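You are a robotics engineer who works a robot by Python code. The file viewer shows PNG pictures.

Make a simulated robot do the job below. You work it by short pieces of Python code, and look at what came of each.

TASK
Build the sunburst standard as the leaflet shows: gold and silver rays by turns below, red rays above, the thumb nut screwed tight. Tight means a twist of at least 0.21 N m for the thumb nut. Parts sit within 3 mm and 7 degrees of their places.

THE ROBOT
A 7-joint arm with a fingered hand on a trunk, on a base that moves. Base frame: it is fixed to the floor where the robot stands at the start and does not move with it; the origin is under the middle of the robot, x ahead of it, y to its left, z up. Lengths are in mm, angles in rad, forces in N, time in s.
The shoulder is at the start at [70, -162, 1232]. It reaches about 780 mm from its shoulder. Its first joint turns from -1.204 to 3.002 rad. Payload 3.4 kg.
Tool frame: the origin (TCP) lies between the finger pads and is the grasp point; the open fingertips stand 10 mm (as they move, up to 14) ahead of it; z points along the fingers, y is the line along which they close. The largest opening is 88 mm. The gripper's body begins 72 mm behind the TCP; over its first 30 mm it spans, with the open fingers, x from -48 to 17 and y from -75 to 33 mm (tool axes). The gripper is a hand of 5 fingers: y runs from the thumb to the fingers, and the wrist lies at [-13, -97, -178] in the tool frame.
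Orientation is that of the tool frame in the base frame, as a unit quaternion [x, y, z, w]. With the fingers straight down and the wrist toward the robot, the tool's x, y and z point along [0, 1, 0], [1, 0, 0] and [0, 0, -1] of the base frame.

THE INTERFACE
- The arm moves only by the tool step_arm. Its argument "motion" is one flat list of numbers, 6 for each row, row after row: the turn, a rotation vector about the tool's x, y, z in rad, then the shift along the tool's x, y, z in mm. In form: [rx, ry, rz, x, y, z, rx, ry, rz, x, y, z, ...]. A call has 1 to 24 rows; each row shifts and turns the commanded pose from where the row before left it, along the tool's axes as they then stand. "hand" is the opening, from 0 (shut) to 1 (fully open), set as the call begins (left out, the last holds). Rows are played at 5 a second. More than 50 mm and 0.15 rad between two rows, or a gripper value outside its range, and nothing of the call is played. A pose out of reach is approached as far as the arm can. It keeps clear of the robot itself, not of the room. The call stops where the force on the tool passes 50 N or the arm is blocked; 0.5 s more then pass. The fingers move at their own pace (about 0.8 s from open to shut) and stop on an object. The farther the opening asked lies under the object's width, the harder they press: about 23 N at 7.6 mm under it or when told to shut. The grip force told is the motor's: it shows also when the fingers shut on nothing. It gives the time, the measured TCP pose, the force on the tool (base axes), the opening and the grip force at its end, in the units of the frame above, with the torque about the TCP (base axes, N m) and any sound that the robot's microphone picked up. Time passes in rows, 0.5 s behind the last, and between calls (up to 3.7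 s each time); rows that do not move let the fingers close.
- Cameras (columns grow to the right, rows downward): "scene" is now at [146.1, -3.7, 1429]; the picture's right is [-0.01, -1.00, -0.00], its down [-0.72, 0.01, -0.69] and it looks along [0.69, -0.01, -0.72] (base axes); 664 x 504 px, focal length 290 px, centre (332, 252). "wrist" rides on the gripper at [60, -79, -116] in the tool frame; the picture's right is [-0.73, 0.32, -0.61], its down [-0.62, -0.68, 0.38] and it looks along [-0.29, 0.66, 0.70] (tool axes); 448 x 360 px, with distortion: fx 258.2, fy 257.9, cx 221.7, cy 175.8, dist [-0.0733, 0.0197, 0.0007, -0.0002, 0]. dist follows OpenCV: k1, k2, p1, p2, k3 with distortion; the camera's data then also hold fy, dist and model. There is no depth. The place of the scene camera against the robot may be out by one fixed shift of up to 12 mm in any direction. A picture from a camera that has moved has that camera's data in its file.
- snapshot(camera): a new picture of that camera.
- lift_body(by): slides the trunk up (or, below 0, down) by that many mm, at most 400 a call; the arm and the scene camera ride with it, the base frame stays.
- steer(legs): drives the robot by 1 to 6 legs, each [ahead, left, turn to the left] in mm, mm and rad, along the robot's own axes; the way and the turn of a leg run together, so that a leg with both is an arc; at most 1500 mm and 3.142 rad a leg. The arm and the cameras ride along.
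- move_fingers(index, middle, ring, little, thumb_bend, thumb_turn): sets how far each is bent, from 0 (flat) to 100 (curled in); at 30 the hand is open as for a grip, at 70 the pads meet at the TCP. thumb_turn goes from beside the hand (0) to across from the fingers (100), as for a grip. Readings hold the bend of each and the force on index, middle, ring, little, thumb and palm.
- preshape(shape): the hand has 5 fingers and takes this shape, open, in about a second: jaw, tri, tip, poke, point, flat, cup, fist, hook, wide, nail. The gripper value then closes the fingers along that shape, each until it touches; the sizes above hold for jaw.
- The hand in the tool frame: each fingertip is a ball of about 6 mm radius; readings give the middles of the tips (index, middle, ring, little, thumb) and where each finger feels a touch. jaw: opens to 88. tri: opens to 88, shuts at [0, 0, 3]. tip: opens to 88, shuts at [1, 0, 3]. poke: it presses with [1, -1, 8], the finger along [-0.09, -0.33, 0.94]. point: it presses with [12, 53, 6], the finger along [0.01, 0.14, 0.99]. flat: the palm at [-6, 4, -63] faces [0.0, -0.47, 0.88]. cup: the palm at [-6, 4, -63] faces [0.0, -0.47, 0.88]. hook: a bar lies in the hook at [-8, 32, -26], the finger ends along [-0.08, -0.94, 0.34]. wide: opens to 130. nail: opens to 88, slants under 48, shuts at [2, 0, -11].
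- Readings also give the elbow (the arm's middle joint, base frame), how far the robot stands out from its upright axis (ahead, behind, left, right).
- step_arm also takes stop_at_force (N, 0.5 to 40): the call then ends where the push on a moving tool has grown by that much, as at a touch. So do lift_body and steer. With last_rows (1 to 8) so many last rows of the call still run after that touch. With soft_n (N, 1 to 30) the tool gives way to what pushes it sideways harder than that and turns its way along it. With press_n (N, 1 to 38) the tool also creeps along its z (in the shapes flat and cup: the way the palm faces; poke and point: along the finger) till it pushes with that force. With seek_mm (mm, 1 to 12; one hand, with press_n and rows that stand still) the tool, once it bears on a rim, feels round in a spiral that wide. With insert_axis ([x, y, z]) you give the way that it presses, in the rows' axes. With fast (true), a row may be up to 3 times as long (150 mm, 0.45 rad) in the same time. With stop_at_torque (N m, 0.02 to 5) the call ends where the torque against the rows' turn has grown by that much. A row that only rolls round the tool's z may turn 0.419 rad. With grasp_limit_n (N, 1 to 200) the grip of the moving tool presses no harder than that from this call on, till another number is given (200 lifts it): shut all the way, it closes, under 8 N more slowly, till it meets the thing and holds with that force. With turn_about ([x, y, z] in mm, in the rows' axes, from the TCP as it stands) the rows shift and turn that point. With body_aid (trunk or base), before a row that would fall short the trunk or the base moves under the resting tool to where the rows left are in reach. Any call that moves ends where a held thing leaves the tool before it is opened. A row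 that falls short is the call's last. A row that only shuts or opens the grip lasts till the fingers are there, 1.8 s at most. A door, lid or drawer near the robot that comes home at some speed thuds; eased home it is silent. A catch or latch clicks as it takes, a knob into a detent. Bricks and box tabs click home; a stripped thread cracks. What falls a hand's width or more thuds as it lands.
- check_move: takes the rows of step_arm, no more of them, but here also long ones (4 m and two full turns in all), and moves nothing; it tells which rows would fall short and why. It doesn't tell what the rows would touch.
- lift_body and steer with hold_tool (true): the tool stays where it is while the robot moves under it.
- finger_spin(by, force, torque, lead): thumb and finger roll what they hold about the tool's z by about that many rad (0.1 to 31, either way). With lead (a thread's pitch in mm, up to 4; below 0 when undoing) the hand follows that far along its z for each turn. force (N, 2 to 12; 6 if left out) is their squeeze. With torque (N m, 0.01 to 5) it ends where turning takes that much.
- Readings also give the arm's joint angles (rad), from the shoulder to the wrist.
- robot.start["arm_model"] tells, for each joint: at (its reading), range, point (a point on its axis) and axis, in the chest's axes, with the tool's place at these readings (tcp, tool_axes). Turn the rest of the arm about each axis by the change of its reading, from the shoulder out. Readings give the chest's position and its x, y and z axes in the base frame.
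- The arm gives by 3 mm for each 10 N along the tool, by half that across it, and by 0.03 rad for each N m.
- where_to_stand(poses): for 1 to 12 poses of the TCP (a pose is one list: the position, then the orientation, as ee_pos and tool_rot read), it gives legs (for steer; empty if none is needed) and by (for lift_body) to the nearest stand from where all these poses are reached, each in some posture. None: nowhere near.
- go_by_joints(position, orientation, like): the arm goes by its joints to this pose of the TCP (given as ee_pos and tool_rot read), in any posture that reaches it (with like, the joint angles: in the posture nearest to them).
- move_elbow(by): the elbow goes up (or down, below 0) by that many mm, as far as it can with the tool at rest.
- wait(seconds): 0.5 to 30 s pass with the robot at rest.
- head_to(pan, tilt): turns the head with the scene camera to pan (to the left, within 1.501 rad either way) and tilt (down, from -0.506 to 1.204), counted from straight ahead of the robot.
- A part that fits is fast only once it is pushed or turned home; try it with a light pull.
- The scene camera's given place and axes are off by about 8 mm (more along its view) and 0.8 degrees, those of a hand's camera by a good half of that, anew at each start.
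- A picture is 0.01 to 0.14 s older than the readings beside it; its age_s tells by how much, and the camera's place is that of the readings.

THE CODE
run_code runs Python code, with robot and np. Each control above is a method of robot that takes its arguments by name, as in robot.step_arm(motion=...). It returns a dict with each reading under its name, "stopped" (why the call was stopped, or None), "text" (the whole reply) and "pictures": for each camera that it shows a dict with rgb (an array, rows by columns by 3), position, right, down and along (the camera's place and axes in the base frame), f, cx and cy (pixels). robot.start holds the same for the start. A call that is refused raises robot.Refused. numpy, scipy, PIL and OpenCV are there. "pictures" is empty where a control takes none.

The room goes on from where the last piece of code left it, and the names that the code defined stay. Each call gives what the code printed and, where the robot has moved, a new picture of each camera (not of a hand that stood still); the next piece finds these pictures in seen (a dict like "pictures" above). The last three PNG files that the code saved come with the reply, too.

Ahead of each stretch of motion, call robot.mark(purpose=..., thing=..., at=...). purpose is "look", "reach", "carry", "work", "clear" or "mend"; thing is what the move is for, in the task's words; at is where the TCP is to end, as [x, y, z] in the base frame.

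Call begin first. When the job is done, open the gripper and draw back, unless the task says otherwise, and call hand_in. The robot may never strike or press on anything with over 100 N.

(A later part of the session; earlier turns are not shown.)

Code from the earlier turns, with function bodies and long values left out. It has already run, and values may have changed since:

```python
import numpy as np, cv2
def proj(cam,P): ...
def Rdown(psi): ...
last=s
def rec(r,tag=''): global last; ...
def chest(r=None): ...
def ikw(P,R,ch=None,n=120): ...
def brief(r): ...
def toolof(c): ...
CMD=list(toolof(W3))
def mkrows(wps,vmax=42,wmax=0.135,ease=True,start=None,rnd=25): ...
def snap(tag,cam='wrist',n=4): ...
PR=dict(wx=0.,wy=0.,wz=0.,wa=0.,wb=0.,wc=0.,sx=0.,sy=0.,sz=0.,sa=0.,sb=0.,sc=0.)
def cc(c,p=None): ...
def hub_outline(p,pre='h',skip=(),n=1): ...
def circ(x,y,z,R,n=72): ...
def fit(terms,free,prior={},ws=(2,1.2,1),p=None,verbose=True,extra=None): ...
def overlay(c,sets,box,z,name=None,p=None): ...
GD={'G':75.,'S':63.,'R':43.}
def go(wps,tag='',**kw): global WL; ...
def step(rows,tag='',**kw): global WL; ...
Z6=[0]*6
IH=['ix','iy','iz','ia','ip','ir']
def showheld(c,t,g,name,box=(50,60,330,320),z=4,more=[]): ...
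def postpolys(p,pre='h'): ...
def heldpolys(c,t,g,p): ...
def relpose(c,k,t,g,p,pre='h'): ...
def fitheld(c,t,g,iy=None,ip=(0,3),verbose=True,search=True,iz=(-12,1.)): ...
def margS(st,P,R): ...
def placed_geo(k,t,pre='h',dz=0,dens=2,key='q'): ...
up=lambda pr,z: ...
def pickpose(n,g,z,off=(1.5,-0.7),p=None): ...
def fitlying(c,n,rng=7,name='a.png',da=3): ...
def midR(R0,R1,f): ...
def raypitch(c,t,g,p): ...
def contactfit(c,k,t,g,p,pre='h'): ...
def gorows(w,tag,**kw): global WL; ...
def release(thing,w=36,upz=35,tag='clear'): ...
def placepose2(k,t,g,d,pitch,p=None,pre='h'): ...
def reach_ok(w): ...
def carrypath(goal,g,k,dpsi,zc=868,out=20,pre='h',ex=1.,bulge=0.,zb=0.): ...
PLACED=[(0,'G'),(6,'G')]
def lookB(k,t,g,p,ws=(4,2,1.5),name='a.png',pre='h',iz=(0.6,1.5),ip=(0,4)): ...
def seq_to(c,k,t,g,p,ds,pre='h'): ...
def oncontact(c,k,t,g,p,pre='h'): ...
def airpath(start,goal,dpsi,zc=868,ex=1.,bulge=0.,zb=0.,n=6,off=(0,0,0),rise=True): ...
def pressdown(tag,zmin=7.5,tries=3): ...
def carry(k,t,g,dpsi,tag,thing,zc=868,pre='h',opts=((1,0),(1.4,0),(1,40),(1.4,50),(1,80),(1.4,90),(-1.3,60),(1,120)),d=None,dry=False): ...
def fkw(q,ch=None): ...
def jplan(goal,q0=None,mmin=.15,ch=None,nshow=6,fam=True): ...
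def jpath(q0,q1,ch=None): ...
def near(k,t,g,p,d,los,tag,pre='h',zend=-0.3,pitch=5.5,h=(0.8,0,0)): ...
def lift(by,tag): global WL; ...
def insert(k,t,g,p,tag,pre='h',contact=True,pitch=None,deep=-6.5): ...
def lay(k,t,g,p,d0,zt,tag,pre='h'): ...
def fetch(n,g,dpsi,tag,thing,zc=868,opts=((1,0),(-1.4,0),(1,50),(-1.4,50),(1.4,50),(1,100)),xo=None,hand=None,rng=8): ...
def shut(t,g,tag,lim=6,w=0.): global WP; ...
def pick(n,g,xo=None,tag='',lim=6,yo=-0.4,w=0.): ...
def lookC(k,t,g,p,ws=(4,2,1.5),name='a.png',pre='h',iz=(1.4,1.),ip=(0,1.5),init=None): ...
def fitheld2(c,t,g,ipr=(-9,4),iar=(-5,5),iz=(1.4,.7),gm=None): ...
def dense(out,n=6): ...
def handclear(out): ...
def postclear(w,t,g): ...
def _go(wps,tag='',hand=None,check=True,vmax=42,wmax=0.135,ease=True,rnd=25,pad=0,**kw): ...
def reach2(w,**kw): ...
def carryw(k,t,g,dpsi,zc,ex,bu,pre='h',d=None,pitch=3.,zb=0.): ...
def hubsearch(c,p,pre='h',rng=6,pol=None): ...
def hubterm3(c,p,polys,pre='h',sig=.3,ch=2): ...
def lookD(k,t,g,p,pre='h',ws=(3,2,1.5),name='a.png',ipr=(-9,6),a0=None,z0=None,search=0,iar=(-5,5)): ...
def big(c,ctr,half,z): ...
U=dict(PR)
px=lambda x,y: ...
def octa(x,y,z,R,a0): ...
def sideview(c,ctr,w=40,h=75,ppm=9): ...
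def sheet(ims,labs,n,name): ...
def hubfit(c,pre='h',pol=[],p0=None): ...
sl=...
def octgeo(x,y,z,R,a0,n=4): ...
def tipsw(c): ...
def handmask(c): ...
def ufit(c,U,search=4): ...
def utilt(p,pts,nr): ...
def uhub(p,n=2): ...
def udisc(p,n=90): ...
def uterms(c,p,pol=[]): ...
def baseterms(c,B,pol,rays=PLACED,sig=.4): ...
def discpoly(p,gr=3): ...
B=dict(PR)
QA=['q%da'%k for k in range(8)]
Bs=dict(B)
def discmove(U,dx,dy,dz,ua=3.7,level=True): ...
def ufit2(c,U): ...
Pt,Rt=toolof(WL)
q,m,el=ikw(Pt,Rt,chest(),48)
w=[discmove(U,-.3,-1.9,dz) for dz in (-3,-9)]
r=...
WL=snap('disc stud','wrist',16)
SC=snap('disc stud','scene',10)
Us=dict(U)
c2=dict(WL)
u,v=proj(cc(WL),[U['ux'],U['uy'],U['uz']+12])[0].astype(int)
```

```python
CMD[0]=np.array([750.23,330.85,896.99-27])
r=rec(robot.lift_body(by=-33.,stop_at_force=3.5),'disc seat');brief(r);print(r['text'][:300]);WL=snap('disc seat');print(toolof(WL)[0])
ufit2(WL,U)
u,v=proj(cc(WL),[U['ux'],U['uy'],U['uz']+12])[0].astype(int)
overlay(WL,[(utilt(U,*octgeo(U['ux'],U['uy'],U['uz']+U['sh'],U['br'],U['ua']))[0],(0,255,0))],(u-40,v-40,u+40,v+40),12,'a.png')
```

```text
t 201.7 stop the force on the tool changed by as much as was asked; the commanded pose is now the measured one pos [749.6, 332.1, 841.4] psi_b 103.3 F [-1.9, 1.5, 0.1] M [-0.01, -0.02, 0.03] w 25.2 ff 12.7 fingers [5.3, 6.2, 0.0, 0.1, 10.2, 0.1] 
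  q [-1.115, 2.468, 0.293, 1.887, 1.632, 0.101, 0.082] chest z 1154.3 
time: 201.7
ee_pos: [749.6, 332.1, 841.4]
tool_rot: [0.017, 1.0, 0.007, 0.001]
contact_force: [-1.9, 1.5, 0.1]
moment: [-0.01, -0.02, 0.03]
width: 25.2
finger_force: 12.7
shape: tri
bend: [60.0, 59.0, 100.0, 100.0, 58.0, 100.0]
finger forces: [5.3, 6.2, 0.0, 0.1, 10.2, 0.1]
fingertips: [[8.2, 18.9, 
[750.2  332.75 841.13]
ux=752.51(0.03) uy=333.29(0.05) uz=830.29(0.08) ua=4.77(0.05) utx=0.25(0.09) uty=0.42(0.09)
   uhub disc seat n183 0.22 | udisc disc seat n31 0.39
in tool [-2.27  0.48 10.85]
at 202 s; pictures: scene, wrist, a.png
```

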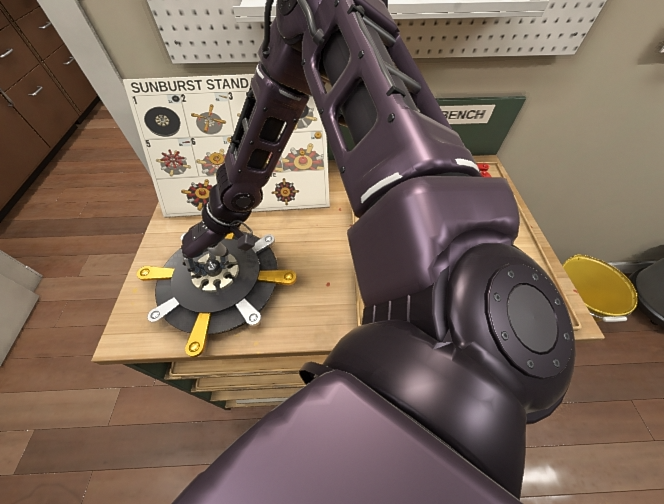

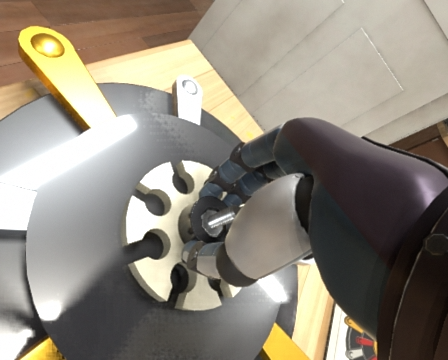

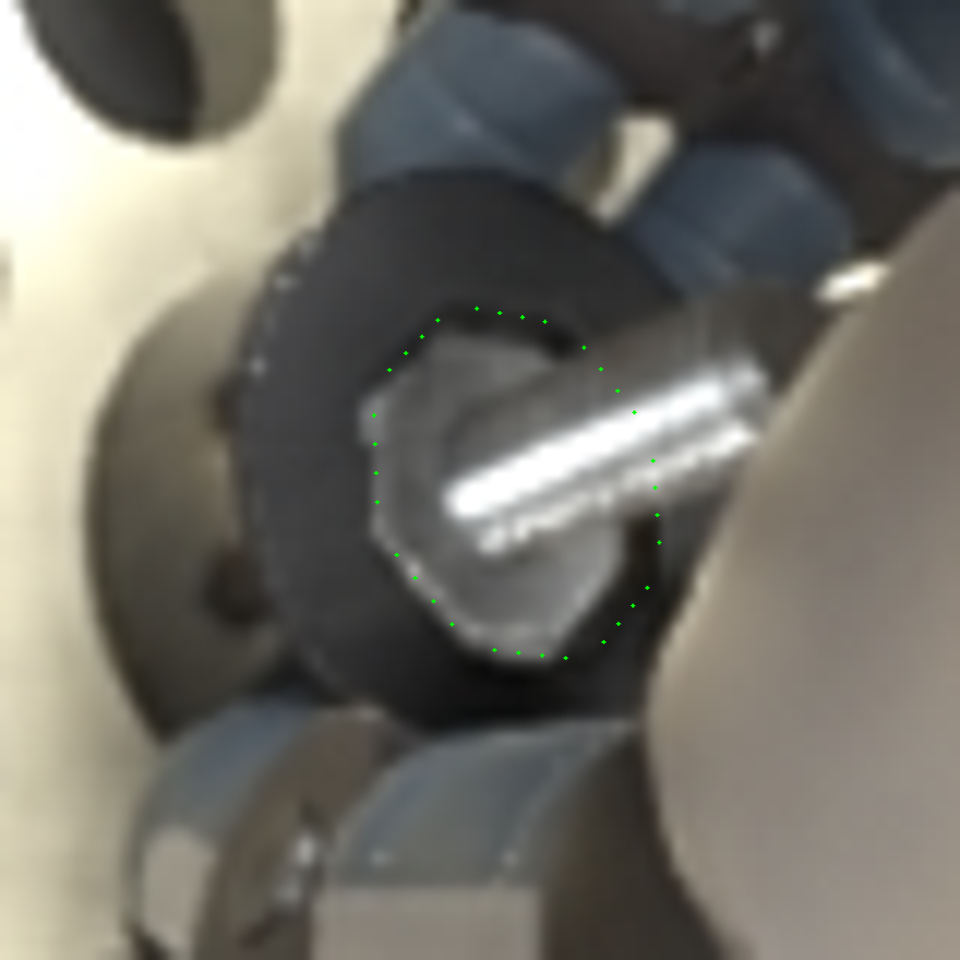

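```python
robot.mark(purpose='work',thing='upper disc',at=[750.,332.5,841.])
r=step([[0,0,.009,0,0,0],[0,0,.009,0,0,0],Z6,Z6],'disc press',press_n=4);print(r.get('mean force'))
ufit2(WL,U)
B.update(hx=U['ux'],hy=U['uy'],hz=U['uz']-13)
fit(baseterms(WL,B,discpoly(U,2),[(3,'S'),(4,'G'),(5,'S'),(6,'G'),(0,'G')]),['hx','hy','hz','ha'],dict(hz=(817,2),ha=(-18.8,1)),p=B,ws=(4,2,1.2))
print('wrist: disc - base',U['ux']-B['hx'],U['uy']-B['hy'],U['uz']-B['hz'],U['ua']-B['ha'])
u,v=proj(cc(WL),[U['ux'],U['uy'],U['uz']+12])[0].astype(int)
overlay(WL,[(utilt(U,*octgeo(U['ux'],U['uy'],U['uz']+U['sh'],U['br'],U['ua']))[0],(0,255,0))],(u-40,v-40,u+40,v+40),12,'a.png')
```

```text
t 202.6 stop None pos [749.7, 332.5, 840.9] psi_b 102.2 F [0.6, 1.3, 3.0] M [-0.03, -0.01, 0.0] w 25.9 ff 13.5 fingers [5.4, 7.7, 0.0, 0.1, 11.0, 0.0] 
  q [-1.107, 2.501, 0.257, 1.89, 1.745, 0.141, 0.009] chest z 1154.4 
  true [750.45 331.01 841.11] tips [8.2, 17.5, 3.3] [-0.1, -19.3, 2.1]
[0.57, 0.09, 2.77]
ux=752.68(0.04) uy=331.20(0.05) uz=830.70(0.08) ua=4.67(0.05) utx=0.37(0.09) uty=0.27(0.09)
   uhub disc press n187 0.21 | udisc disc press n33 0.44
in tool [-2.23  0.15 10.41]
hx=751.93(0.08) hy=329.61(0.10) hz=819.20(0.11) ha=-18.97(0.03)
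   r3 disc press n46 0.29 | r4 disc press n55 0.23 | r5 disc press n3 0.62 | r6 disc press n0 0.00 | r0 disc press n12 0.18 | plate disc press n16 1.17
wrist: disc - base 0.7486719946449512 1.5920183621506112 11.491750594846167 23.63871518356825
at 203 s; pictures: scene, wrist, a.png
```

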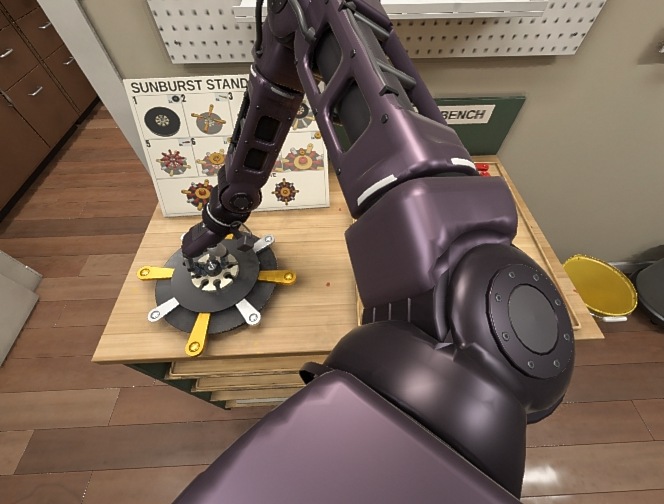

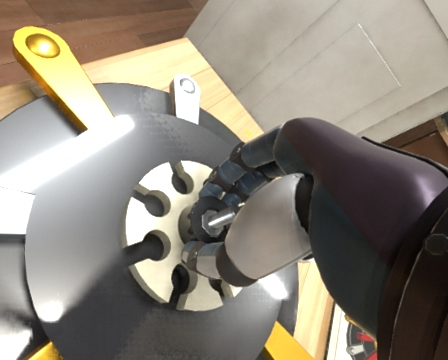

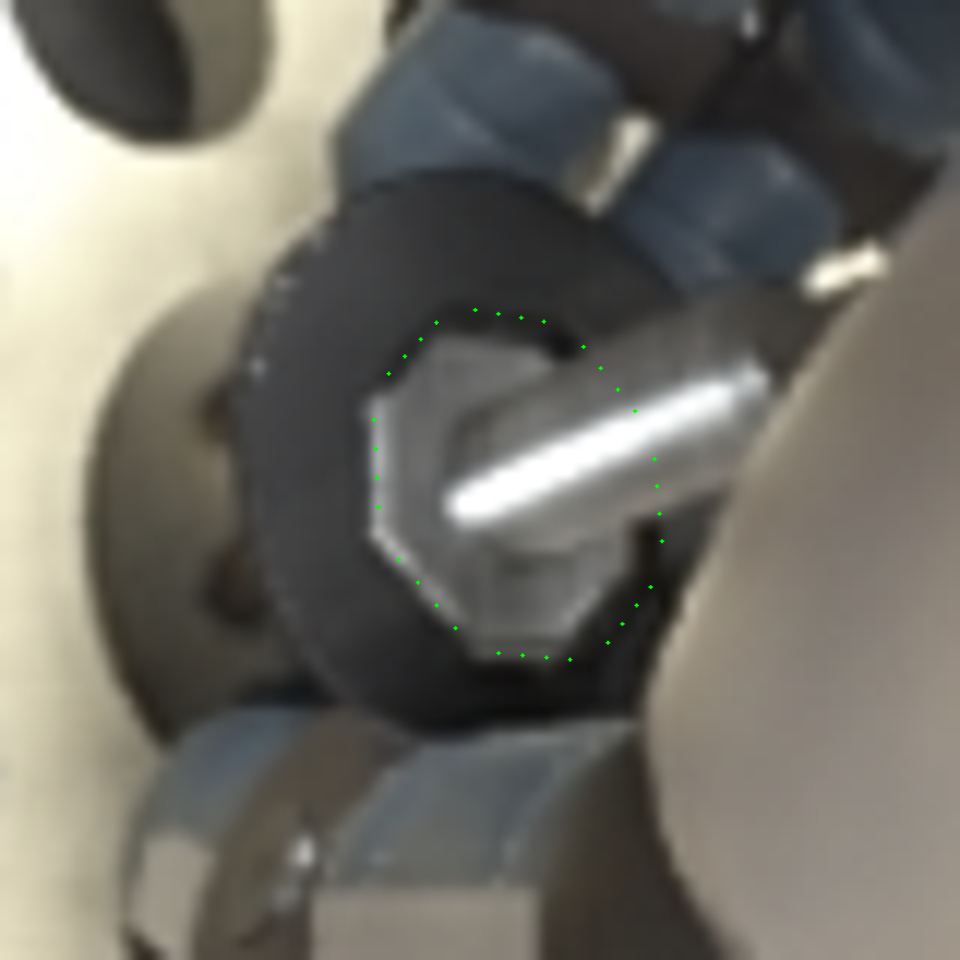

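```python
PR.update(ux=751.5,uy=333,uz=830.,ua=4.7)
GR={'A':43,'B':67}
def rpick(n,g,z=797):
    th=np.radians(PR[n+'a']);return np.array([PR[n+'x']+GR[g]*np.cos(th),PR[n+'y']+GR[g]*np.sin(th),z]),Rdown(th+(1 if g=='A' else -1)*np.pi/2)
def rslot(k,g,z=840):
    a=np.radians(PR['ua']+45*k);r_=31+GR[g];return np.array([PR['ux']+r_*np.cos(a),PR['uy']+r_*np.sin(a),z]),Rdown(a+(1 if g=='A' else -1)*np.pi/2)
def table(st):
    print('stand',st)
    for g in 'AB':
        print(' picks',g,[round(float(margS(st,*rpick('R%d'%i,g))),2) for i in range(1,9)]);print(' slots',g,[round(float(margS(st,*rslot(k,g))),2) for k in range(8)])
import time;t0=time.time()
for zc in (1154,1220,1300):table((212,259,.9,zc))
print(time.time()-t0)
```

```text
stand (212, 259, 0.9, 1154)
 picks A [0.49, 0.63, 0.43, 0.16, 0.04, 0.77, 0.0, 0.0]
 slots A [0.71, 0.3, 0.0, 0.01, 0.05, 0.01, 0.1, 0.57]
 picks B [0.23, 0.14, 0.3, 0.51, 0.53, 0.0, 0.0, 0.0]
 slots B [0.0, 0.09, 0.2, 0.34, 0.31, 0.52, 0.1, 0.0]
stand (212, 259, 0.9, 1220)
 picks A [0.67, 0.59, 0.2, 0.12, 0.0, 0.75, 0.0, 0.0]
 slots A [0.79, 0.3, 0.0, 0.0, 0.06, 0.01, 0.15, 0.71]
 picks B [0.06, 0.17, 0.47, 0.44, 0.32, 0.0, 0.0, 0.0]
 slots B [0.0, 0.15, 0.23, 0.39, 0.45, 0.59, 0.15, 0.0]
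stand (212, 259, 0.9, 1300)
 picks A [0.68, 0.63, 0.47, 0.08, 0.0, 0.05, 0.0, 0.0]
 slots A [0.76, 0.0, 0.0, 0.0, 0.11, 0.05, 0.24, 0.93]
 picks B [0.28, 0.26, 0.49, 0.48, 0.48, 0.0, 0.0, 0.0]
 slots B [0.0, 0.09, 0.26, 0.5, 0.7, 0.65, 0.16, 0.0]
0.1512162685394287
at 203 s; pictures: none, as the robot has not moved
```

```python
from scipy.optimize import linear_sum_assignment
def evalst(u,v,h,zcs=(1130,1220,1310)):
    pk={g:np.array([[margS((u,v,h,z),*rpick('R%d'%i,g)) for z in zcs] for i in range(1,9)]) for g in 'AB'}
    sl_={g:np.array([[margS((u,v,h,z),*rslot(k,g)) for z in zcs] for k in range(8)]) for g in 'AB'}
    return pk,sl_
RES={}
for v in (259,200,150,100,50):
    for h in (0.3,0.5,0.7,0.9,1.1):
        pk,sl_=evalst(215,v,h);RES[v,h]=(pk,sl_)
        M=np.maximum(*[np.minimum(pk[g].max(1)[:,None],sl_[g].max(1)[None,:]) for g in 'AB'])
        i,j=linear_sum_assignment(-np.log(np.clip(M,.01,.45)))
        print(v,h,M[i,j].round(2),'R7A %.2f R8B %.2f R8A %.2f'%(pk['A'][6].max(),pk['B'][7].max(),pk['A'][7].max()),'slotsA',sl_['A'].max(1)[[6,7,0,1]].round(2),'B',sl_['B'].max(1)[[2,3,4,5,6]].round(2))
```

```text
259 0.3 [0.71 0.39 0.   0.34 0.46 0.   0.   0.  ] R7A 0.00 R8B 0.00 R8A 0.00 slotsA [0.39 0.71 0.   0.  ] B [0.   0.   0.7  0.45 0.  ]
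259 0.5 [0.65 0.34 0.27 0.43 0.51 0.85 0.   0.  ] R7A 0.00 R8B 0.00 R8A 0.00 slotsA [0.34 0.85 0.65 0.  ] B [0.   0.59 0.86 0.5  0.  ]
259 0.7 [0.74 0.81 0.33 0.52 0.54 0.28 0.   0.  ] R7A 0.00 R8B 0.00 R8A 0.00 slotsA [0.28 0.9  0.74 0.18] B [0.17 0.56 0.84 0.59 0.1 ]
259 0.9 [0.77 0.63 0.5  0.48 0.61 0.32 0.   0.  ] R7A 0.00 R8B 0.00 R8A 0.00 slotsA [0.25 0.94 0.8  0.32] B [0.27 0.51 0.72 0.66 0.16]
259 1.1 [0.45 0.41 0.47 0.6  0.71 0.47 0.   0.  ] R7A 0.00 R8B 0.00 R8A 0.00 slotsA [0.25 0.89 0.91 0.41] B [0.25 0.47 0.64 0.71 0.26]
200 0.3 [0.55 0.   0.   0.   0.32 0.   0.   0.  ] R7A 0.00 R8B 0.00 R8A 0.00 slotsA [0.   0.55 0.   0.  ] B [0.   0.   0.55 0.   0.  ]
200 0.5 [0.38 0.77 0.15 0.29 0.4  0.   0.   0.  ] R7A 0.00 R8B 0.00 R8A 0.00 slotsA [0.38 0.77 0.   0.  ] B [0.   0.28 0.76 0.48 0.  ]
200 0.7 [0.65 0.89 0.26 0.43 0.51 0.32 0.   0.  ] R7A 0.00 R8B 0.00 R8A 0.00 slotsA [0.32 0.89 0.65 0.  ] B [0.   0.62 0.86 0.56 0.  ]
200 0.9 [0.3  0.74 0.37 0.49 0.46 0.74 0.   0.  ] R7A 0.00 R8B 0.00 R8A 0.00 slotsA [0.3  0.92 0.74 0.12] B [0.31 0.58 0.88 0.6  0.08]
200 1.1 [0.61 0.32 0.52 0.51 0.57 0.57 0.   0.  ] R7A 0.00 R8B 0.00 R8A 0.00 slotsA [0.26 0.95 0.8  0.28] B [0.32 0.52 0.77 0.7  0.15]
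150 0.3 [0. 0. 0. 0. 0. 0. 0. 0.] R7A 0.00 R8B 0.00 R8A 0.00 slotsA [0 0 0 0] B [0 0 0 0 0]
150 0.5 [0.21 0.66 0.   0.24 0.29 0.   0.   0.  ] R7A 0.00 R8B 0.00 R8A 0.00 slotsA [0.21 0.66 0.   0.  ] B [0.   0.   0.65 0.4  0.  ]
150 0.7 [0.38 0.74 0.21 0.31 0.43 0.32 0.   0.  ] R7A 0.00 R8B 0.00 R8A 0.00 slotsA [0.38 0.74 0.32 0.  ] B [0.   0.55 0.77 0.49 0.  ]
150 0.9 [0.65 0.91 0.27 0.48 0.48 0.33 0.   0.  ] R7A 0.00 R8B 0.00 R8A 0.00 slotsA [0.33 0.92 0.65 0.  ] B [0.15 0.63 0.92 0.59 0.  ]
150 1.1 [0.77 0.73 0.45 0.49 0.52 0.29 0.   0.  ] R7A 0.00 R8B 0.00 R8A 0.00 slotsA [0.29 0.93 0.8  0.03] B [0.38 0.58 0.91 0.67 0.06]
100 0.3 [0. 0. 0. 0. 0. 0. 0. 0.] R7A 0.00 R8B 0.00 R8A 0.00 slotsA [0 0 0 0] B [0 0 0 0 0]
100 0.5 [0. 0. 0. 0. 0. 0. 0. 0.] R7A 0.00 R8B 0.00 R8A 0.00 slotsA [0 0 0 0] B [0 0 0 0 0]
100 0.7 [0.72 0.4  0.   0.26 0.31 0.   0.   0.  ] R7A 0.12 R8B 0.11 R8A 0.00 slotsA [0.4  0.72 0.   0.  ] B [0.   0.   0.71 0.43 0.  ]
100 0.9 [0.38 0.26 0.28 0.37 0.48 0.66 0.   0.  ] R7A 0.12 R8B 0.20 R8A 0.00 slotsA [0.38 0.78 0.26 0.  ] B [0.   0.59 0.87 0.51 0.  ]
100 1.1 [0.64 0.89 0.36 0.55 0.48 0.34 0.   0.14] R7A 0.00 R8B 0.14 R8A 0.00 slotsA [0.34 0.93 0.64 0.  ] B [0.34 0.66 0.98 0.58 0.  ]
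50 0.3 [0. 0. 0. 0. 0. 0. 0. 0.] R7A 0.00 R8B 0.00 R8A 0.00 slotsA [0 0 0 0] B [0 0 0 0 0]
50 0.5 [0. 0. 0. 0. 0. 0. 0. 0.] R7A 0.15 R8B 0.00 R8A 0.00 slotsA [0 0 0 0] B [0 0 0 0 0]
50 0.7 [0.   0.   0.   0.   0.26 0.6  0.16 0.21] R7A 0.34 R8B 0.21 R8A 0.00 slotsA [0.16 0.6  0.   0.  ] B [0.   0.   0.6  0.26 0.  ]
50 0.9 [0.45 0.   0.76 0.27 0.36 0.   0.   0.28] R7A 0.39 R8B 0.28 R8A 0.00 slotsA [0.45 0.76 0.   0.  ] B [0.   0.55 0.81 0.44 0.  ]
50 1.1 [0.69 0.4  0.   0.45 0.54 0.12 0.   0.34] R7A 0.30 R8B 0.34 R8A 0.00 slotsA [0.4  0.78 0.12 0.  ] B [0.   0.64 0.98 0.54 0.  ]
at 203 s; pictures: none, as the robot has not moved
```

```python
CMD[:]=toolof(WL)
robot.mark(purpose='clear',thing='upper disc',at=[750.,331.,915.])
r=gorows([(CMD[0],CMD[1]),(CMD[0]+[0,0,1],CMD[1]),(CMD[0]+[0,0,8],CMD[1])],'disc open',hand=42/88)
if r:
    r=lift(62,'disc clear')
    U.update(ux=752,uy=332,uz=830.5,utx=0,uty=0)
    hubsearch(WL,U,'u',4,sl(U));fit(uterms(WL,U,postpolys(PR)),['ux','uy','uz','ua','utx','uty'],p=U,ws=(2,1.5,1.2))
    overlay(WL,[(uhub(U)[0],(255,0,0)),(udisc(U)[0],(255,0,0))],(0,60,320,360),3,'a.png')
    GD['R']=43;CMD[:]=toolof(WL);a=pickpose('R1','A',821,(1,-.4))
    for ex,bu in ((1,0),(1,50),(1,100),(-1.4,50),(1.4,50),(1.4,120)):
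        w=airpath(CMD,a,0,zc=868,ex=ex,bulge=bu);print(ex,bu,reach2(w+[up(a,-25)]))
```

```text
t 204.5 stop None pos [748.4, 333.2, 848.2] psi_b 102.3 F [-0.7, 0.3, -0.1] M [0.05, 0.03, 0.0] w 42.6 ff 0.0 fingers [0.0, 0.1, 0.0, 0.0, 0.0, 0.0] 
  q [-1.093, 2.466, 0.29, 1.906, 1.759, 0.091, -0.023] chest z 1153.7 
  true [750.16 330.68 848.19] tips [8.6, 26.8, 3.3] [-0.2, -28.0, 2.3]
  err [-0.29 -0.33 -0.91]
t 206.1 stop None pos [748.5, 332.0, 910.0] psi_b 102.3 F [-0.4, -0.1, 0.2] M [0.05, -0.01, -0.01] w 42.6 ff 0.1 fingers [0.0, 0.0, 0.1, 0.1, 0.1, 0.1] 
  q [-1.091, 2.466, 0.291, 1.904, 1.719, 0.087, 0.017] chest z 1215.1 
  true [751.29 331.75 909.3 ] [750.45 331.01 911.11]
hub search [24.1  0.9  0.2]
ux=753.06(0.04) uy=332.13(0.05) uz=830.93(0.12) ua=4.68(0.04) utx=0.14(0.11) uty=0.31(0.12)
   uhub disc clear n277 0.16 | udisc disc clear n33 0.45
1 0 (12, 'every row is in reach')
1 50 (12, 'every row is in reach')
1 100 (13, 'every row is in reach')
-1.4 50 (12, 'every row is in reach')
1.4 50 (12, 'every row is in reach')
1.4 120 (14, 'every row is in reach')
at 206 s; pictures: scene, wrist, a.png
```

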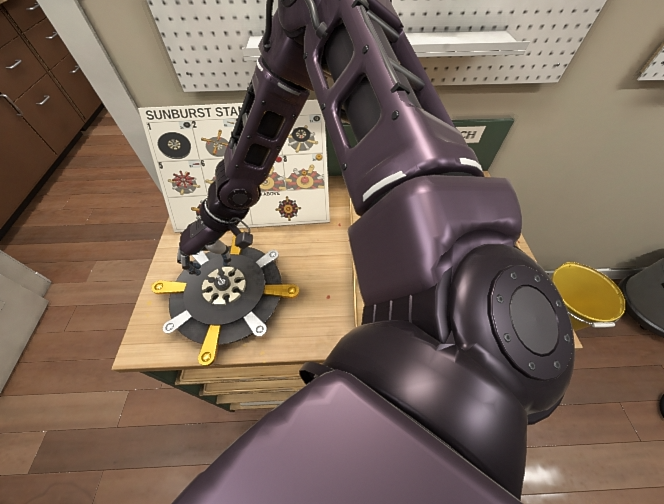

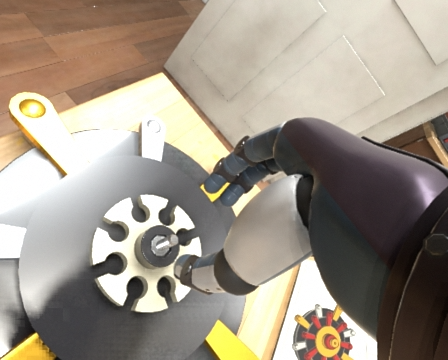

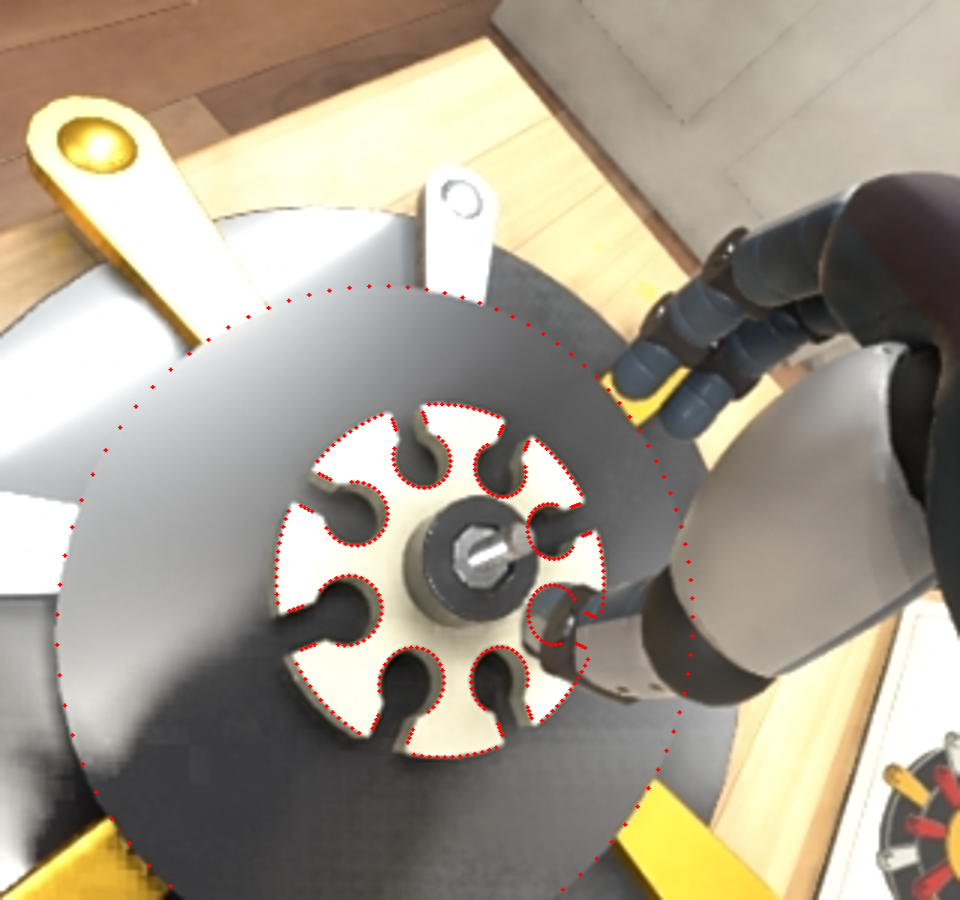

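```python
LOW=list(PLACED);PLACED=[];HUB=dict(hx=751.5,hy=333,hz=830.5,ha=4.7);PR.update(HUB)
def postpolys(p,pre='h'):
    x,y,z=p['hx'],p['hy'],p['hz']
    return [np.vstack([circ(x,y,z,17,16)[0],circ(x,y,z+15,17,16)[0]]),np.vstack([circ(x,y,z,5,16)[0],circ(x,y,z+41,5,16)[0]])]
w=airpath(CMD,a,0,zc=868,ex=1,bulge=0,zb=15);rows,out=mkrows(w);print(handclear(out),[x[0].round() for x in w])
robot.mark(purpose='reach',thing='red ray',at=[float(x) for x in a[0]-[0,0,25]])
r=rec(robot.preshape(shape='tip'),'tip')
r=go(w,'r1 hover',vmax=48,wmax=.149,hand=29/88)
if r and not r['stopped']:fitlying(WL,'R1',rng=9,da=4)
```

```text
27 [array([725., 266., 910.]), array([700., 201., 909.]), array([674., 135., 904.]), array([648.,  70., 895.]), array([622.,   4., 882.]), array([596., -61., 868.]), array([596., -61., 821.])]
t 209.9 stop None pos [594.6, -61.7, 820.5] psi_b 86.2 F [-0.8, 0.4, -1.1] M [-0.02, 0.01, -0.04] w 27.3 ff 0.1 fingers [0.0, 0.1, 0.0, 0.0, 0.0, 0.1] 
  q [-0.611, 1.822, -1.218, 1.946, 1.314, 0.84, -0.375] chest z 1215.2 
  true [595.31 -60.88 821.24] err [-1.16  0.1   0.24] rot mrad [ 3.05 -3.68  0.34] tips [0.2, 21.0, 3.9] [-0.2, -20.6, 3.2]
R1x=554.81(0.09) R1y=-51.64(0.07) R1a=-17.34(0.11)
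   R1 r1 hover n83 0.24 | R1b r1 hover n34 0.58
moved by 0.1 -4.6 1.7
at 210 s; pictures: scene, wrist, a.png
```

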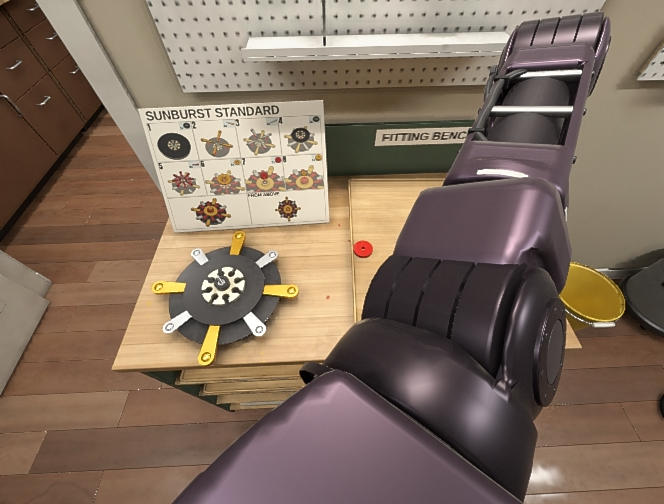

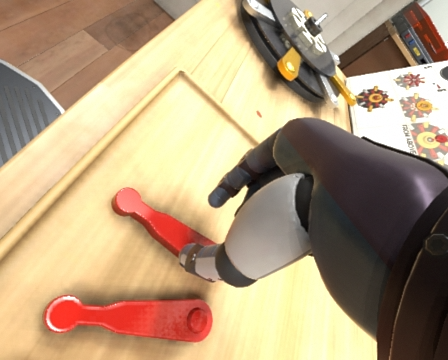

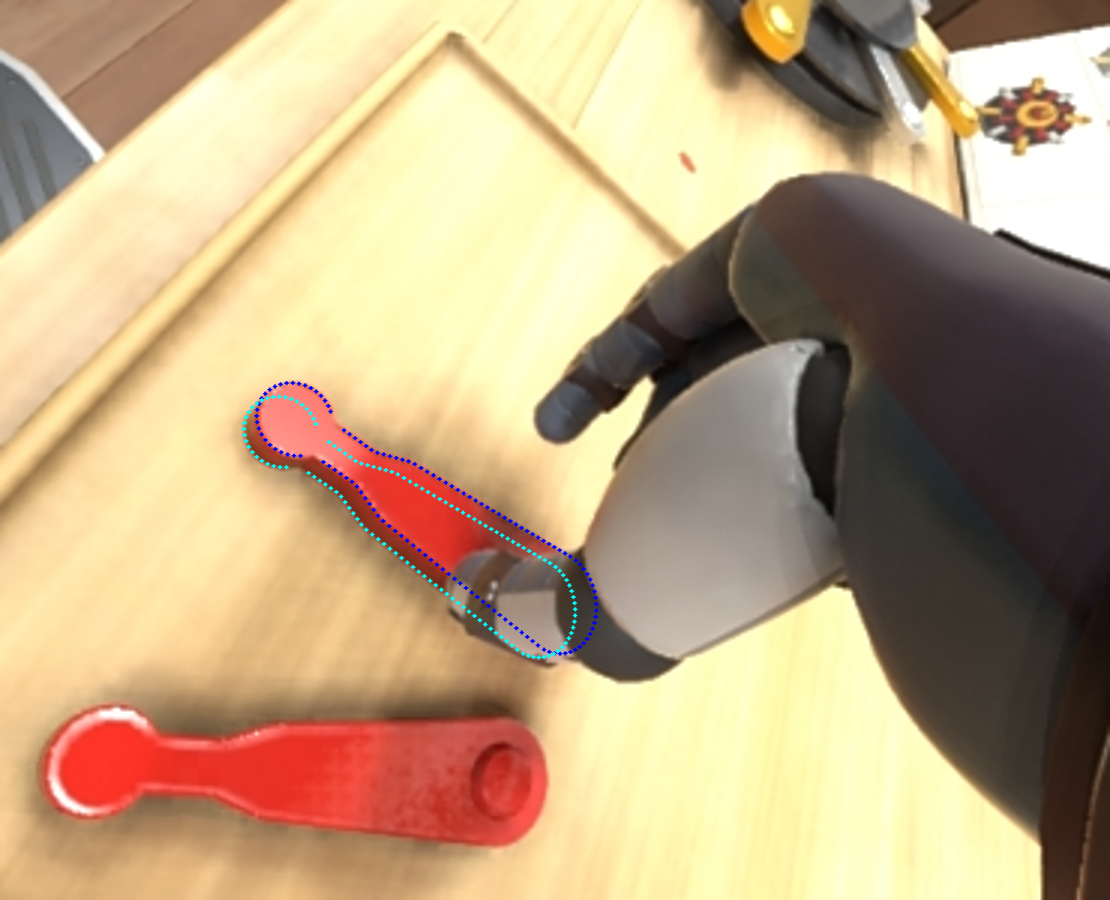

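```python
fitlying(WL,'R2',rng=9,da=4,name=None)
r=pick('R1','A',tag='r1')
Pt,Rt=toolof(WL);q,m,el=ikw(Pt,Rt,chest(),48);print(last['elbow'])
for a_,b,e in zip(q,m,el):
    if e[2]>1000 and a_[4]>0 and a_[1]>0:print(a_.round(2),round(b,2),e.round())
```

```text
R2x=541.77(0.08) R2y=-115.92(0.05) R2a=4.00(0.06)
   R2 r1 hover n101 0.29
moved by 1.9 -3.5 0.2
t 211.8 stop None pos [595.6, -63.0, 796.5] psi_b 87.8 F [-0.1, -0.2, 0.5] M [0.02, -0.01, 0.01] w 27.0 ff 0.1 fingers [1.2, 0.0, 0.0, 0.0, 0.1, 0.0] 
  q [-0.607, 1.745, -1.166, 1.861, 1.251, 0.77, -0.339] chest z 1215.2 
  true [596.78 -63.87 796.85] tips [-0.3, 19.7, 2.9] [-0.2, -20.6, 3.2]
  err [-1.3   0.61  0.39]
t 212.9 stop None pos [598.3, -63.3, 795.8] psi_b 87.8 F [-0.5, 0.2, 2.2] M [0.01, -0.05, -0.02] w 29.4 ff 0.1 fingers [0.8, 0.0, 0.0, 0.0, 0.6, 0.0] 
  q [-0.606, 1.745, -1.164, 1.857, 1.246, 0.77, -0.333] chest z 1215.2 
  true [597.75 -63.5  796.05] tips [-0.3, 20.9, 2.8] [-0.2, -20.6, 3.2]
[[2.0, 21.6, 10.3], None, None, None, [2.4, -23.8, 10.4]] [0.0, -0.15, 2.68]
t 214.5 stop None pos [597.8, -63.4, 796.1] psi_b 87.8 F [0.8, 0.8, 1.3] M [0.05, 0.01, 0.04] w 13.3 ff 5.8 fingers [7.0, 0.1, 0.0, 0.1, 5.9, 0.0] 
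  q [-0.606, 1.745, -1.168, 1.859, 1.248, 0.771, -0.335] chest z 1215.2 
  true [596.74 -64.09 796.83] tips [-0.2, 13.2, 2.6] [0.2, -13.5, 3.1]
[[-0.1, 10.0, 5.3], None, None, None, [0.8, -8.2, 2.7]] [63.0, 96.0, 98.0, 99.0, 64.0, 100.0]
ix=1.68(0.08) iy=-0.23(0.31) iz=1.16(0.50) ia=2.59(0.57) ip=2.38(0.92) ir=-0.46(0.46)
   top r1 shut n67 0.22 | bot r1 shut n31 0.36
[627.7, -130.4, 1231.0]
[-1.12  0.51  0.79  1.85  1.7  -1.03 -1.47] 0.03 [ 341. -165. 1083.]
[-1.04  0.44  0.84  1.85  1.63 -1.14 -1.45] 0.11 [ 333. -151. 1062.]
[-0.96  0.38  0.9   1.85  1.56 -1.25 -1.45] 0.16 [ 327. -135. 1040.]
[-0.88  0.32  0.96  1.85  1.49 -1.36 -1.46] 0.05 [ 325. -117. 1020.]
[ 1.63  1.16  2.54  1.85  1.52  1.15 -0.41] 0.02 [ 682.  -65. 1197.]
[ 1.79  1.24  2.49  1.85  1.45  1.04 -0.4 ] 0.08 [ 669.  -85. 1210.]
[ 2.01  1.31  2.36  1.85  1.37  0.93 -0.37] 0.2 [ 653. -104. 1221.]
[ 2.34  1.38  2.12  1.85  1.28  0.82 -0.34] 0.44 [ 634. -123. 1229.]
[ 2.86  1.41  1.7   1.85  1.17  0.71 -0.28] 0.11 [ 614. -140. 1234.]
[ 1.54  2.18 -2.56  1.85  2.52 -0.44 -1.97] 0.0 [ 446. -205. 1196.]
[ 1.63  2.26 -2.54  1.85  2.29 -0.52 -1.79] 0.02 [ 424. -205. 1181.]
[ 1.71  2.34 -2.52  1.85  2.12 -0.61 -1.67] 0.05 [ 403. -202. 1164.]
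[ 1.79  2.41 -2.48  1.85  1.98 -0.71 -1.58] 0.08 [ 384. -196. 1145.]
[ 1.87  2.49 -2.45  1.85  1.87 -0.81 -1.53] 0.08 [ 367. -188. 1125.]
[ 1.95  2.56 -2.4   1.85  1.78 -0.92 -1.49] 0.0 [ 353. -178. 1104.]
[-1.13  1.83 -0.78  1.85  1.37  0.93 -0.37] 0.02 [ 653. -104. 1221.]
[-0.8   1.77 -1.02  1.85  1.28  0.82 -0.34] 0.36 [ 634. -123. 1229.]
[-0.28  1.73 -1.44  1.85  1.17  0.71 -0.28] 0.66 [ 614. -140. 1234.]
[ 0.3   1.74 -1.92  1.85  1.04  0.61 -0.2 ] 0.64 [ 592. -156. 1237.]
[ 0.73  1.79 -2.26  1.85  0.87  0.52 -0.08] 0.31 [ 568. -169. 1237.]
[ 1.    1.86 -2.43  1.85  0.64  0.45  0.09] 0.13 [ 544. -181. 1234.]
[ 1.19  1.94 -2.52  1.85  0.36  0.39  0.33] 0.05 [ 519. -191. 1228.]
[ 1.33  2.02 -2.56  1.85  0.01  0.37  0.63] 0.01 [ 494. -198. 1220.]
at 214 s; pictures: scene, wrist, a.png
```

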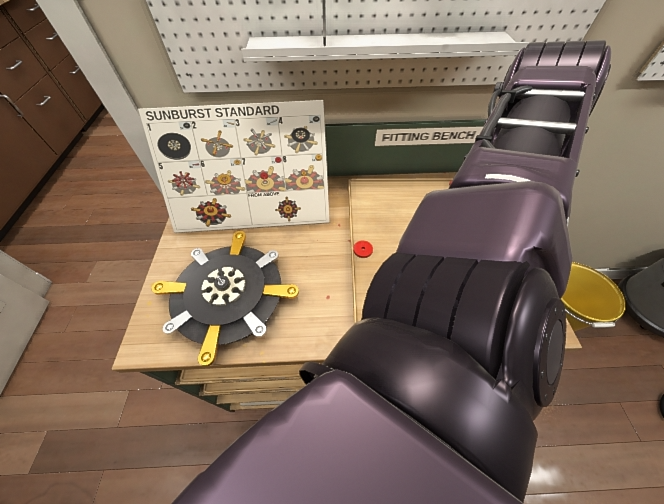

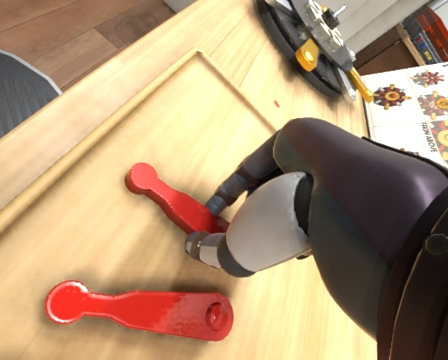

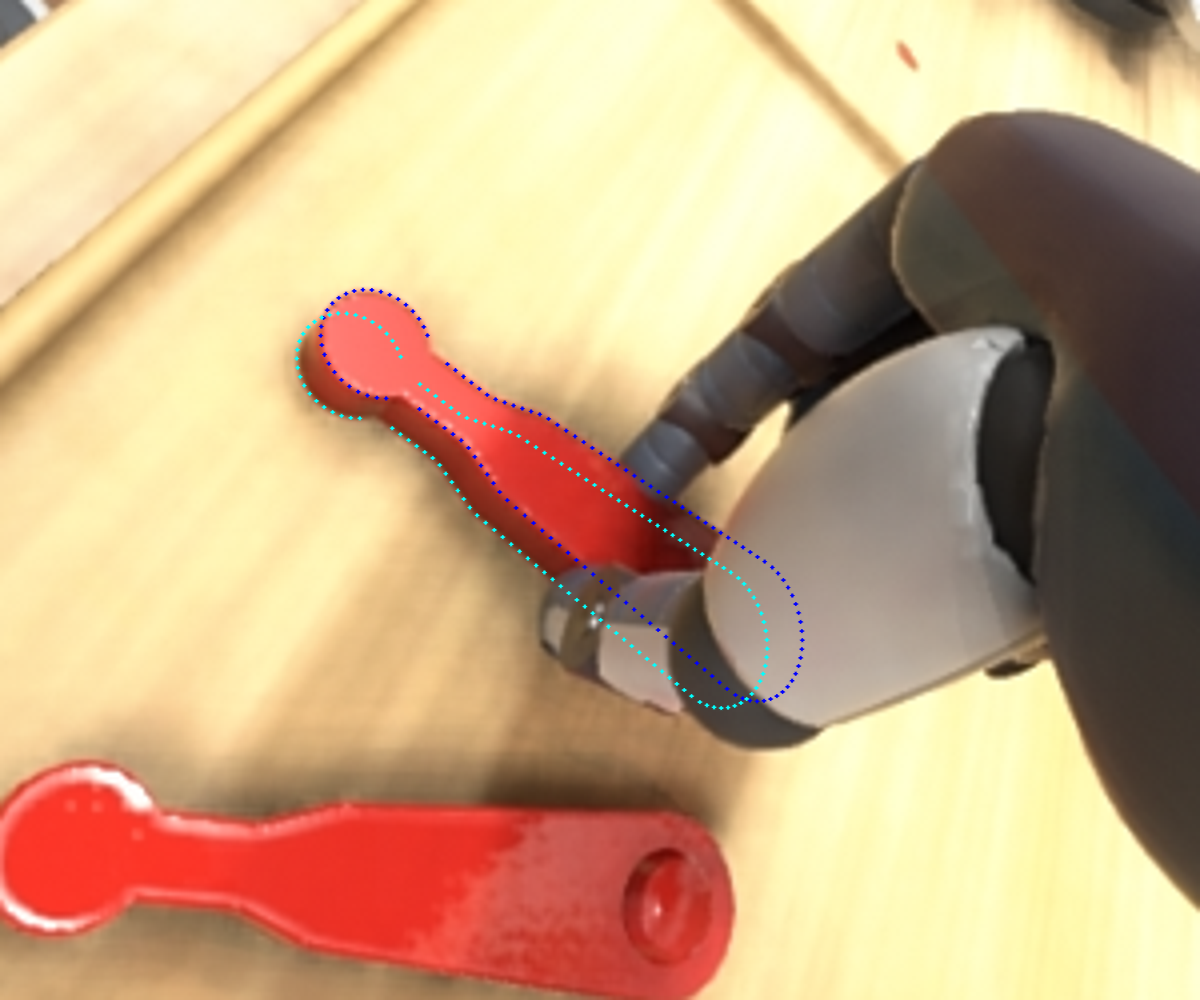

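```python
PR.update(ia=1.3,ip=0.,iz=1.3);PR.update(HUB)
def probe(w,dz=-70):
    g_=w[-1];return reach2(w+[(g_[0]+[0,0,dz],g_[1])])
for k_ in (0,1):
  for zc in (868,):
    for ex,bu in ((1,0),(1,50),(1,100),(-1.4,50),(-1.4,100),(-1.8,100),(1.4,80)):
        w=carryw(k_,'R','A',.2*np.pi,zc,ex,bu,pitch=5.);print(k_,zc,ex,bu,postclear(w,'R','A'),reach2(w)[1][:60],'|',probe(w)[1][:70])
```

```text
0 868 1 0 (15, 32) would fall short: row 10, 11, 12, 13 (row 10: joint 1 at its | would fall short: row 10, 11, 12, 13, 14 (row 10: joint 1 at its end (
0 868 1 50 (15, 32) every row is in reach | every row is in reach
0 868 1 100 (16, 32) every row is in reach | every row is in reach
0 868 -1.4 50 (15, 32) every row is in reach | every row is in reach
0 868 -1.4 100 (16, 32) every row is in reach | every row is in reach
0 868 -1.8 100 (16, 32) every row is in reach | every row is in reach
0 868 1.4 80 (15, 32) every row is in reach | every row is in reach
1 868 1 0 (16, 5) every row is in reach | every row is in reach
1 868 1 50 (16, 21) every row is in reach | every row is in reach
1 868 1 100 (17, 31) every row is in reach | every row is in reach
1 868 -1.4 50 (16, 28) every row is in reach | every row is in reach
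1 868 -1.4 100 (17, 32) every row is in reach | every row is in reach
1 868 -1.8 100 (17, 32) every row is in reach | every row is in reach
1 868 1.4 80 (16, 24) every row is in reach | every row is in reach
at 214 s; pictures: scene, wrist
```

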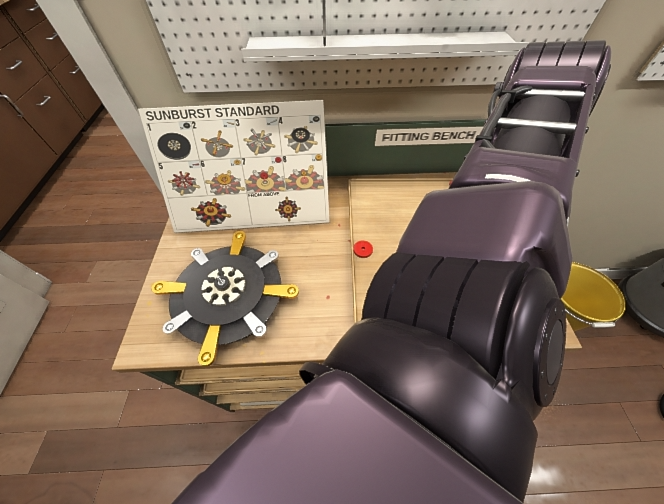

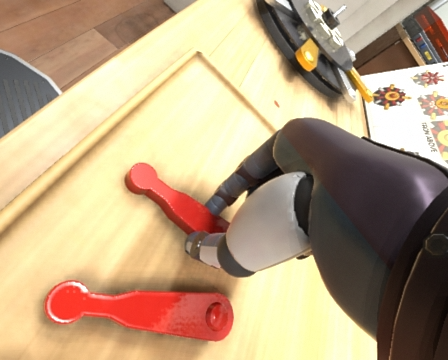

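```python
k,t,g=0,'R','A'
w=carryw(k,t,g,.15*np.pi,868,-1.4,60,pitch=5.,d=(4,-5,9))
robot.mark(purpose='carry',thing='red ray',at=[float(x) for x in w[-1][0]-[0,0,18]])
r=go(w,'r1 over',vmax=48,wmax=.149,rnd=20)
def lookR(k,t,g,p,ws=(3,2,1.5),name='a.png',search=0,ip=None,hs=True,iar=(-5,5),ipr=(-6,6)):
    if g=='A':
        fitheld(WL,t,g,search=hs,iz=(1.3,.6),ip=ip or (0,1.5))
    else:
        ip_=fitheld2(WL,t,g,ipr=ipr,iar=iar);fitheld(WL,t,g,search=False,iz=(1.4,1.),ip=(ip_,2.5))
    for kk in IH:p[kk]=PR[kk]
    pol=postpolys(p)+heldpolys(WL,t,g,p)
    if search:hubsearch(WL,p,'h',search,pol);pol=postpolys(p)+heldpolys(WL,t,g,p)
    fit([hubterm3(WL,p,pol,'h',ch=1)],['hx','hy','ha','hz'],{'ha':(p['ha'],2),'hz':(p['hz'],1.5)},p=p,ws=ws)
    d,ye,los,M,tail=relpose(WL,k,t,g,p,'h');print('tail-key',d,'yaw %.2f'%np.degrees(ye),'los',los[:2],'hits at',d+los*d[2],'pitch %.1f'%raypitch(WL,t,g,p))
    u,v=proj(cc(WL),tail)[0].astype(int);u=min(max(u,60),388);v=min(max(v,55),305)
    showheld(WL,t,g,name,(u-60,v-55,u+60,v+55),9,[(hub_outline(p,'h',n=2)[0],(0,255,0))]);return d,ye,los,M,tail
if r and not r['stopped']:
    p=dict(PR);d,ye,los,M,tail=lookR(k,t,g,p,search=6)
```

```text
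t 220.5 stop None pos [830.6, 333.4, 850.6] psi_b 108.4 F [-0.4, -0.7, 0.2] M [0.0, 0.01, -0.02] w 14.5 ff 6.2 fingers [5.6, 0.1, 0.0, 0.0, 5.6, 0.0] 
  q [0.642, 0.787, -0.707, 1.429, -1.826, 1.019, 2.381] chest z 1217.8 
  true [831.82 333.29 850.82] err [ 1.55 -1.42 -2.04] rot mrad [-2.65 -4.15 -3.49] tips [-0.2, 13.2, 2.6] [0.0, -13.1, 1.4]
ix=0.73(0.10) iy=-0.00(0.26) iz=1.40(0.40) ia=1.09(0.49) ip=1.15(0.77) ir=-1.28(0.48)
   top r1 over n67 0.23 | bot r1 over n30 0.62
hub search [23.3  0.3  0.3]
hx=752.23(0.02) hy=332.36(0.04) ha=4.64(0.03) hz=831.96(0.07)
   hub r1 over n243 0.22
tail-key [ 5.53 -5.44  6.17] yaw -0.34 los [0.18 0.61] hits at [ 6.64 -1.71  0.  ] pitch 4.1
at 221 s; pictures: scene, wrist, a.png
```

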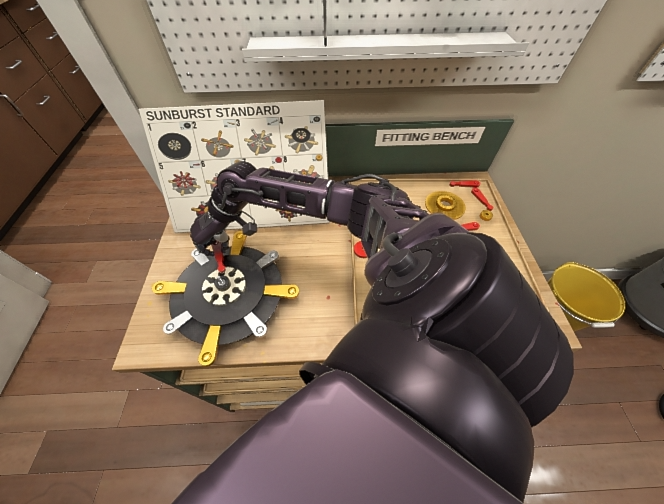

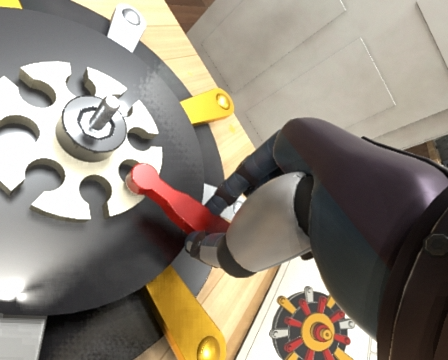

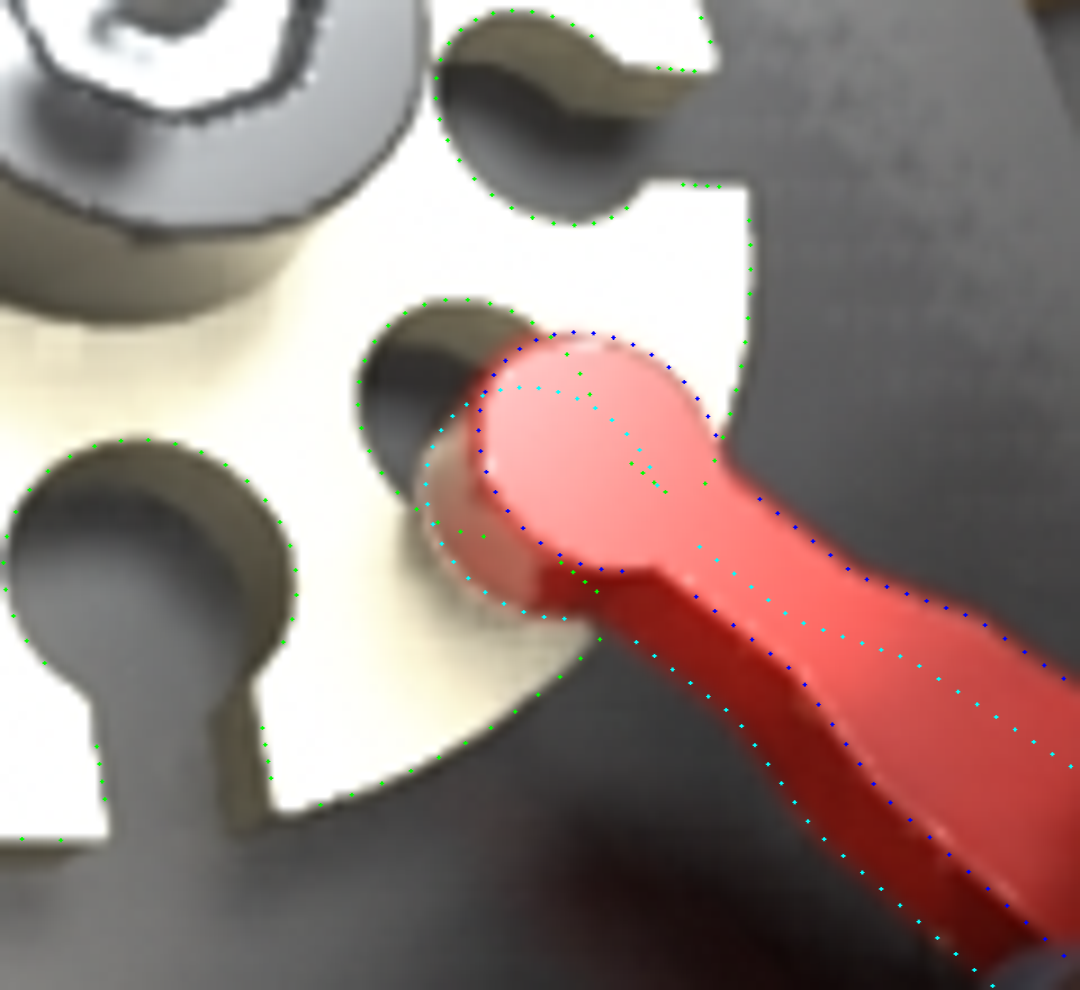

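```python
r=near(k,t,g,p,d,los,'r1',h=(0.3,0,0))
d,ye,los,M,tail=lookR(k,t,g,p,search=3)
```

```text
t 221.7 stop None pos [824.7, 340.0, 845.5] psi_b 108.9 F [0.2, -1.2, -0.8] M [0.0, -0.01, 0.01] w 14.5 ff 5.6 fingers [5.6, 0.1, 0.0, 0.1, 5.6, 0.0] 
  q [0.627, 0.782, -0.717, 1.457, -1.861, 0.997, 2.402] chest z 1217.8 
  true [826.41 338.46 846.75] tips [-0.2, 13.2, 2.6] [0.0, -13.1, 1.4]
  err [ 2.09 -1.66 -0.7 ]
ix=1.06(0.09) iy=-0.15(0.26) iz=1.17(0.40) ia=2.09(0.58) ip=2.65(0.86) ir=-2.43(0.49)
   top r1 near n68 0.22 | bot r1 near n28 0.76
hub search [23.5  1.2 -0.2]
hx=753.41(0.02) hy=331.59(0.04) ha=4.67(0.03) hz=832.27(0.07)
   hub r1 near n227 0.23
tail-key [-0.96 -0.39  2.32] yaw 1.10 los [0.19 0.61] hits at [-0.51  1.02  0.  ] pitch 3.6
at 222 s; pictures: scene, wrist, a.png
```

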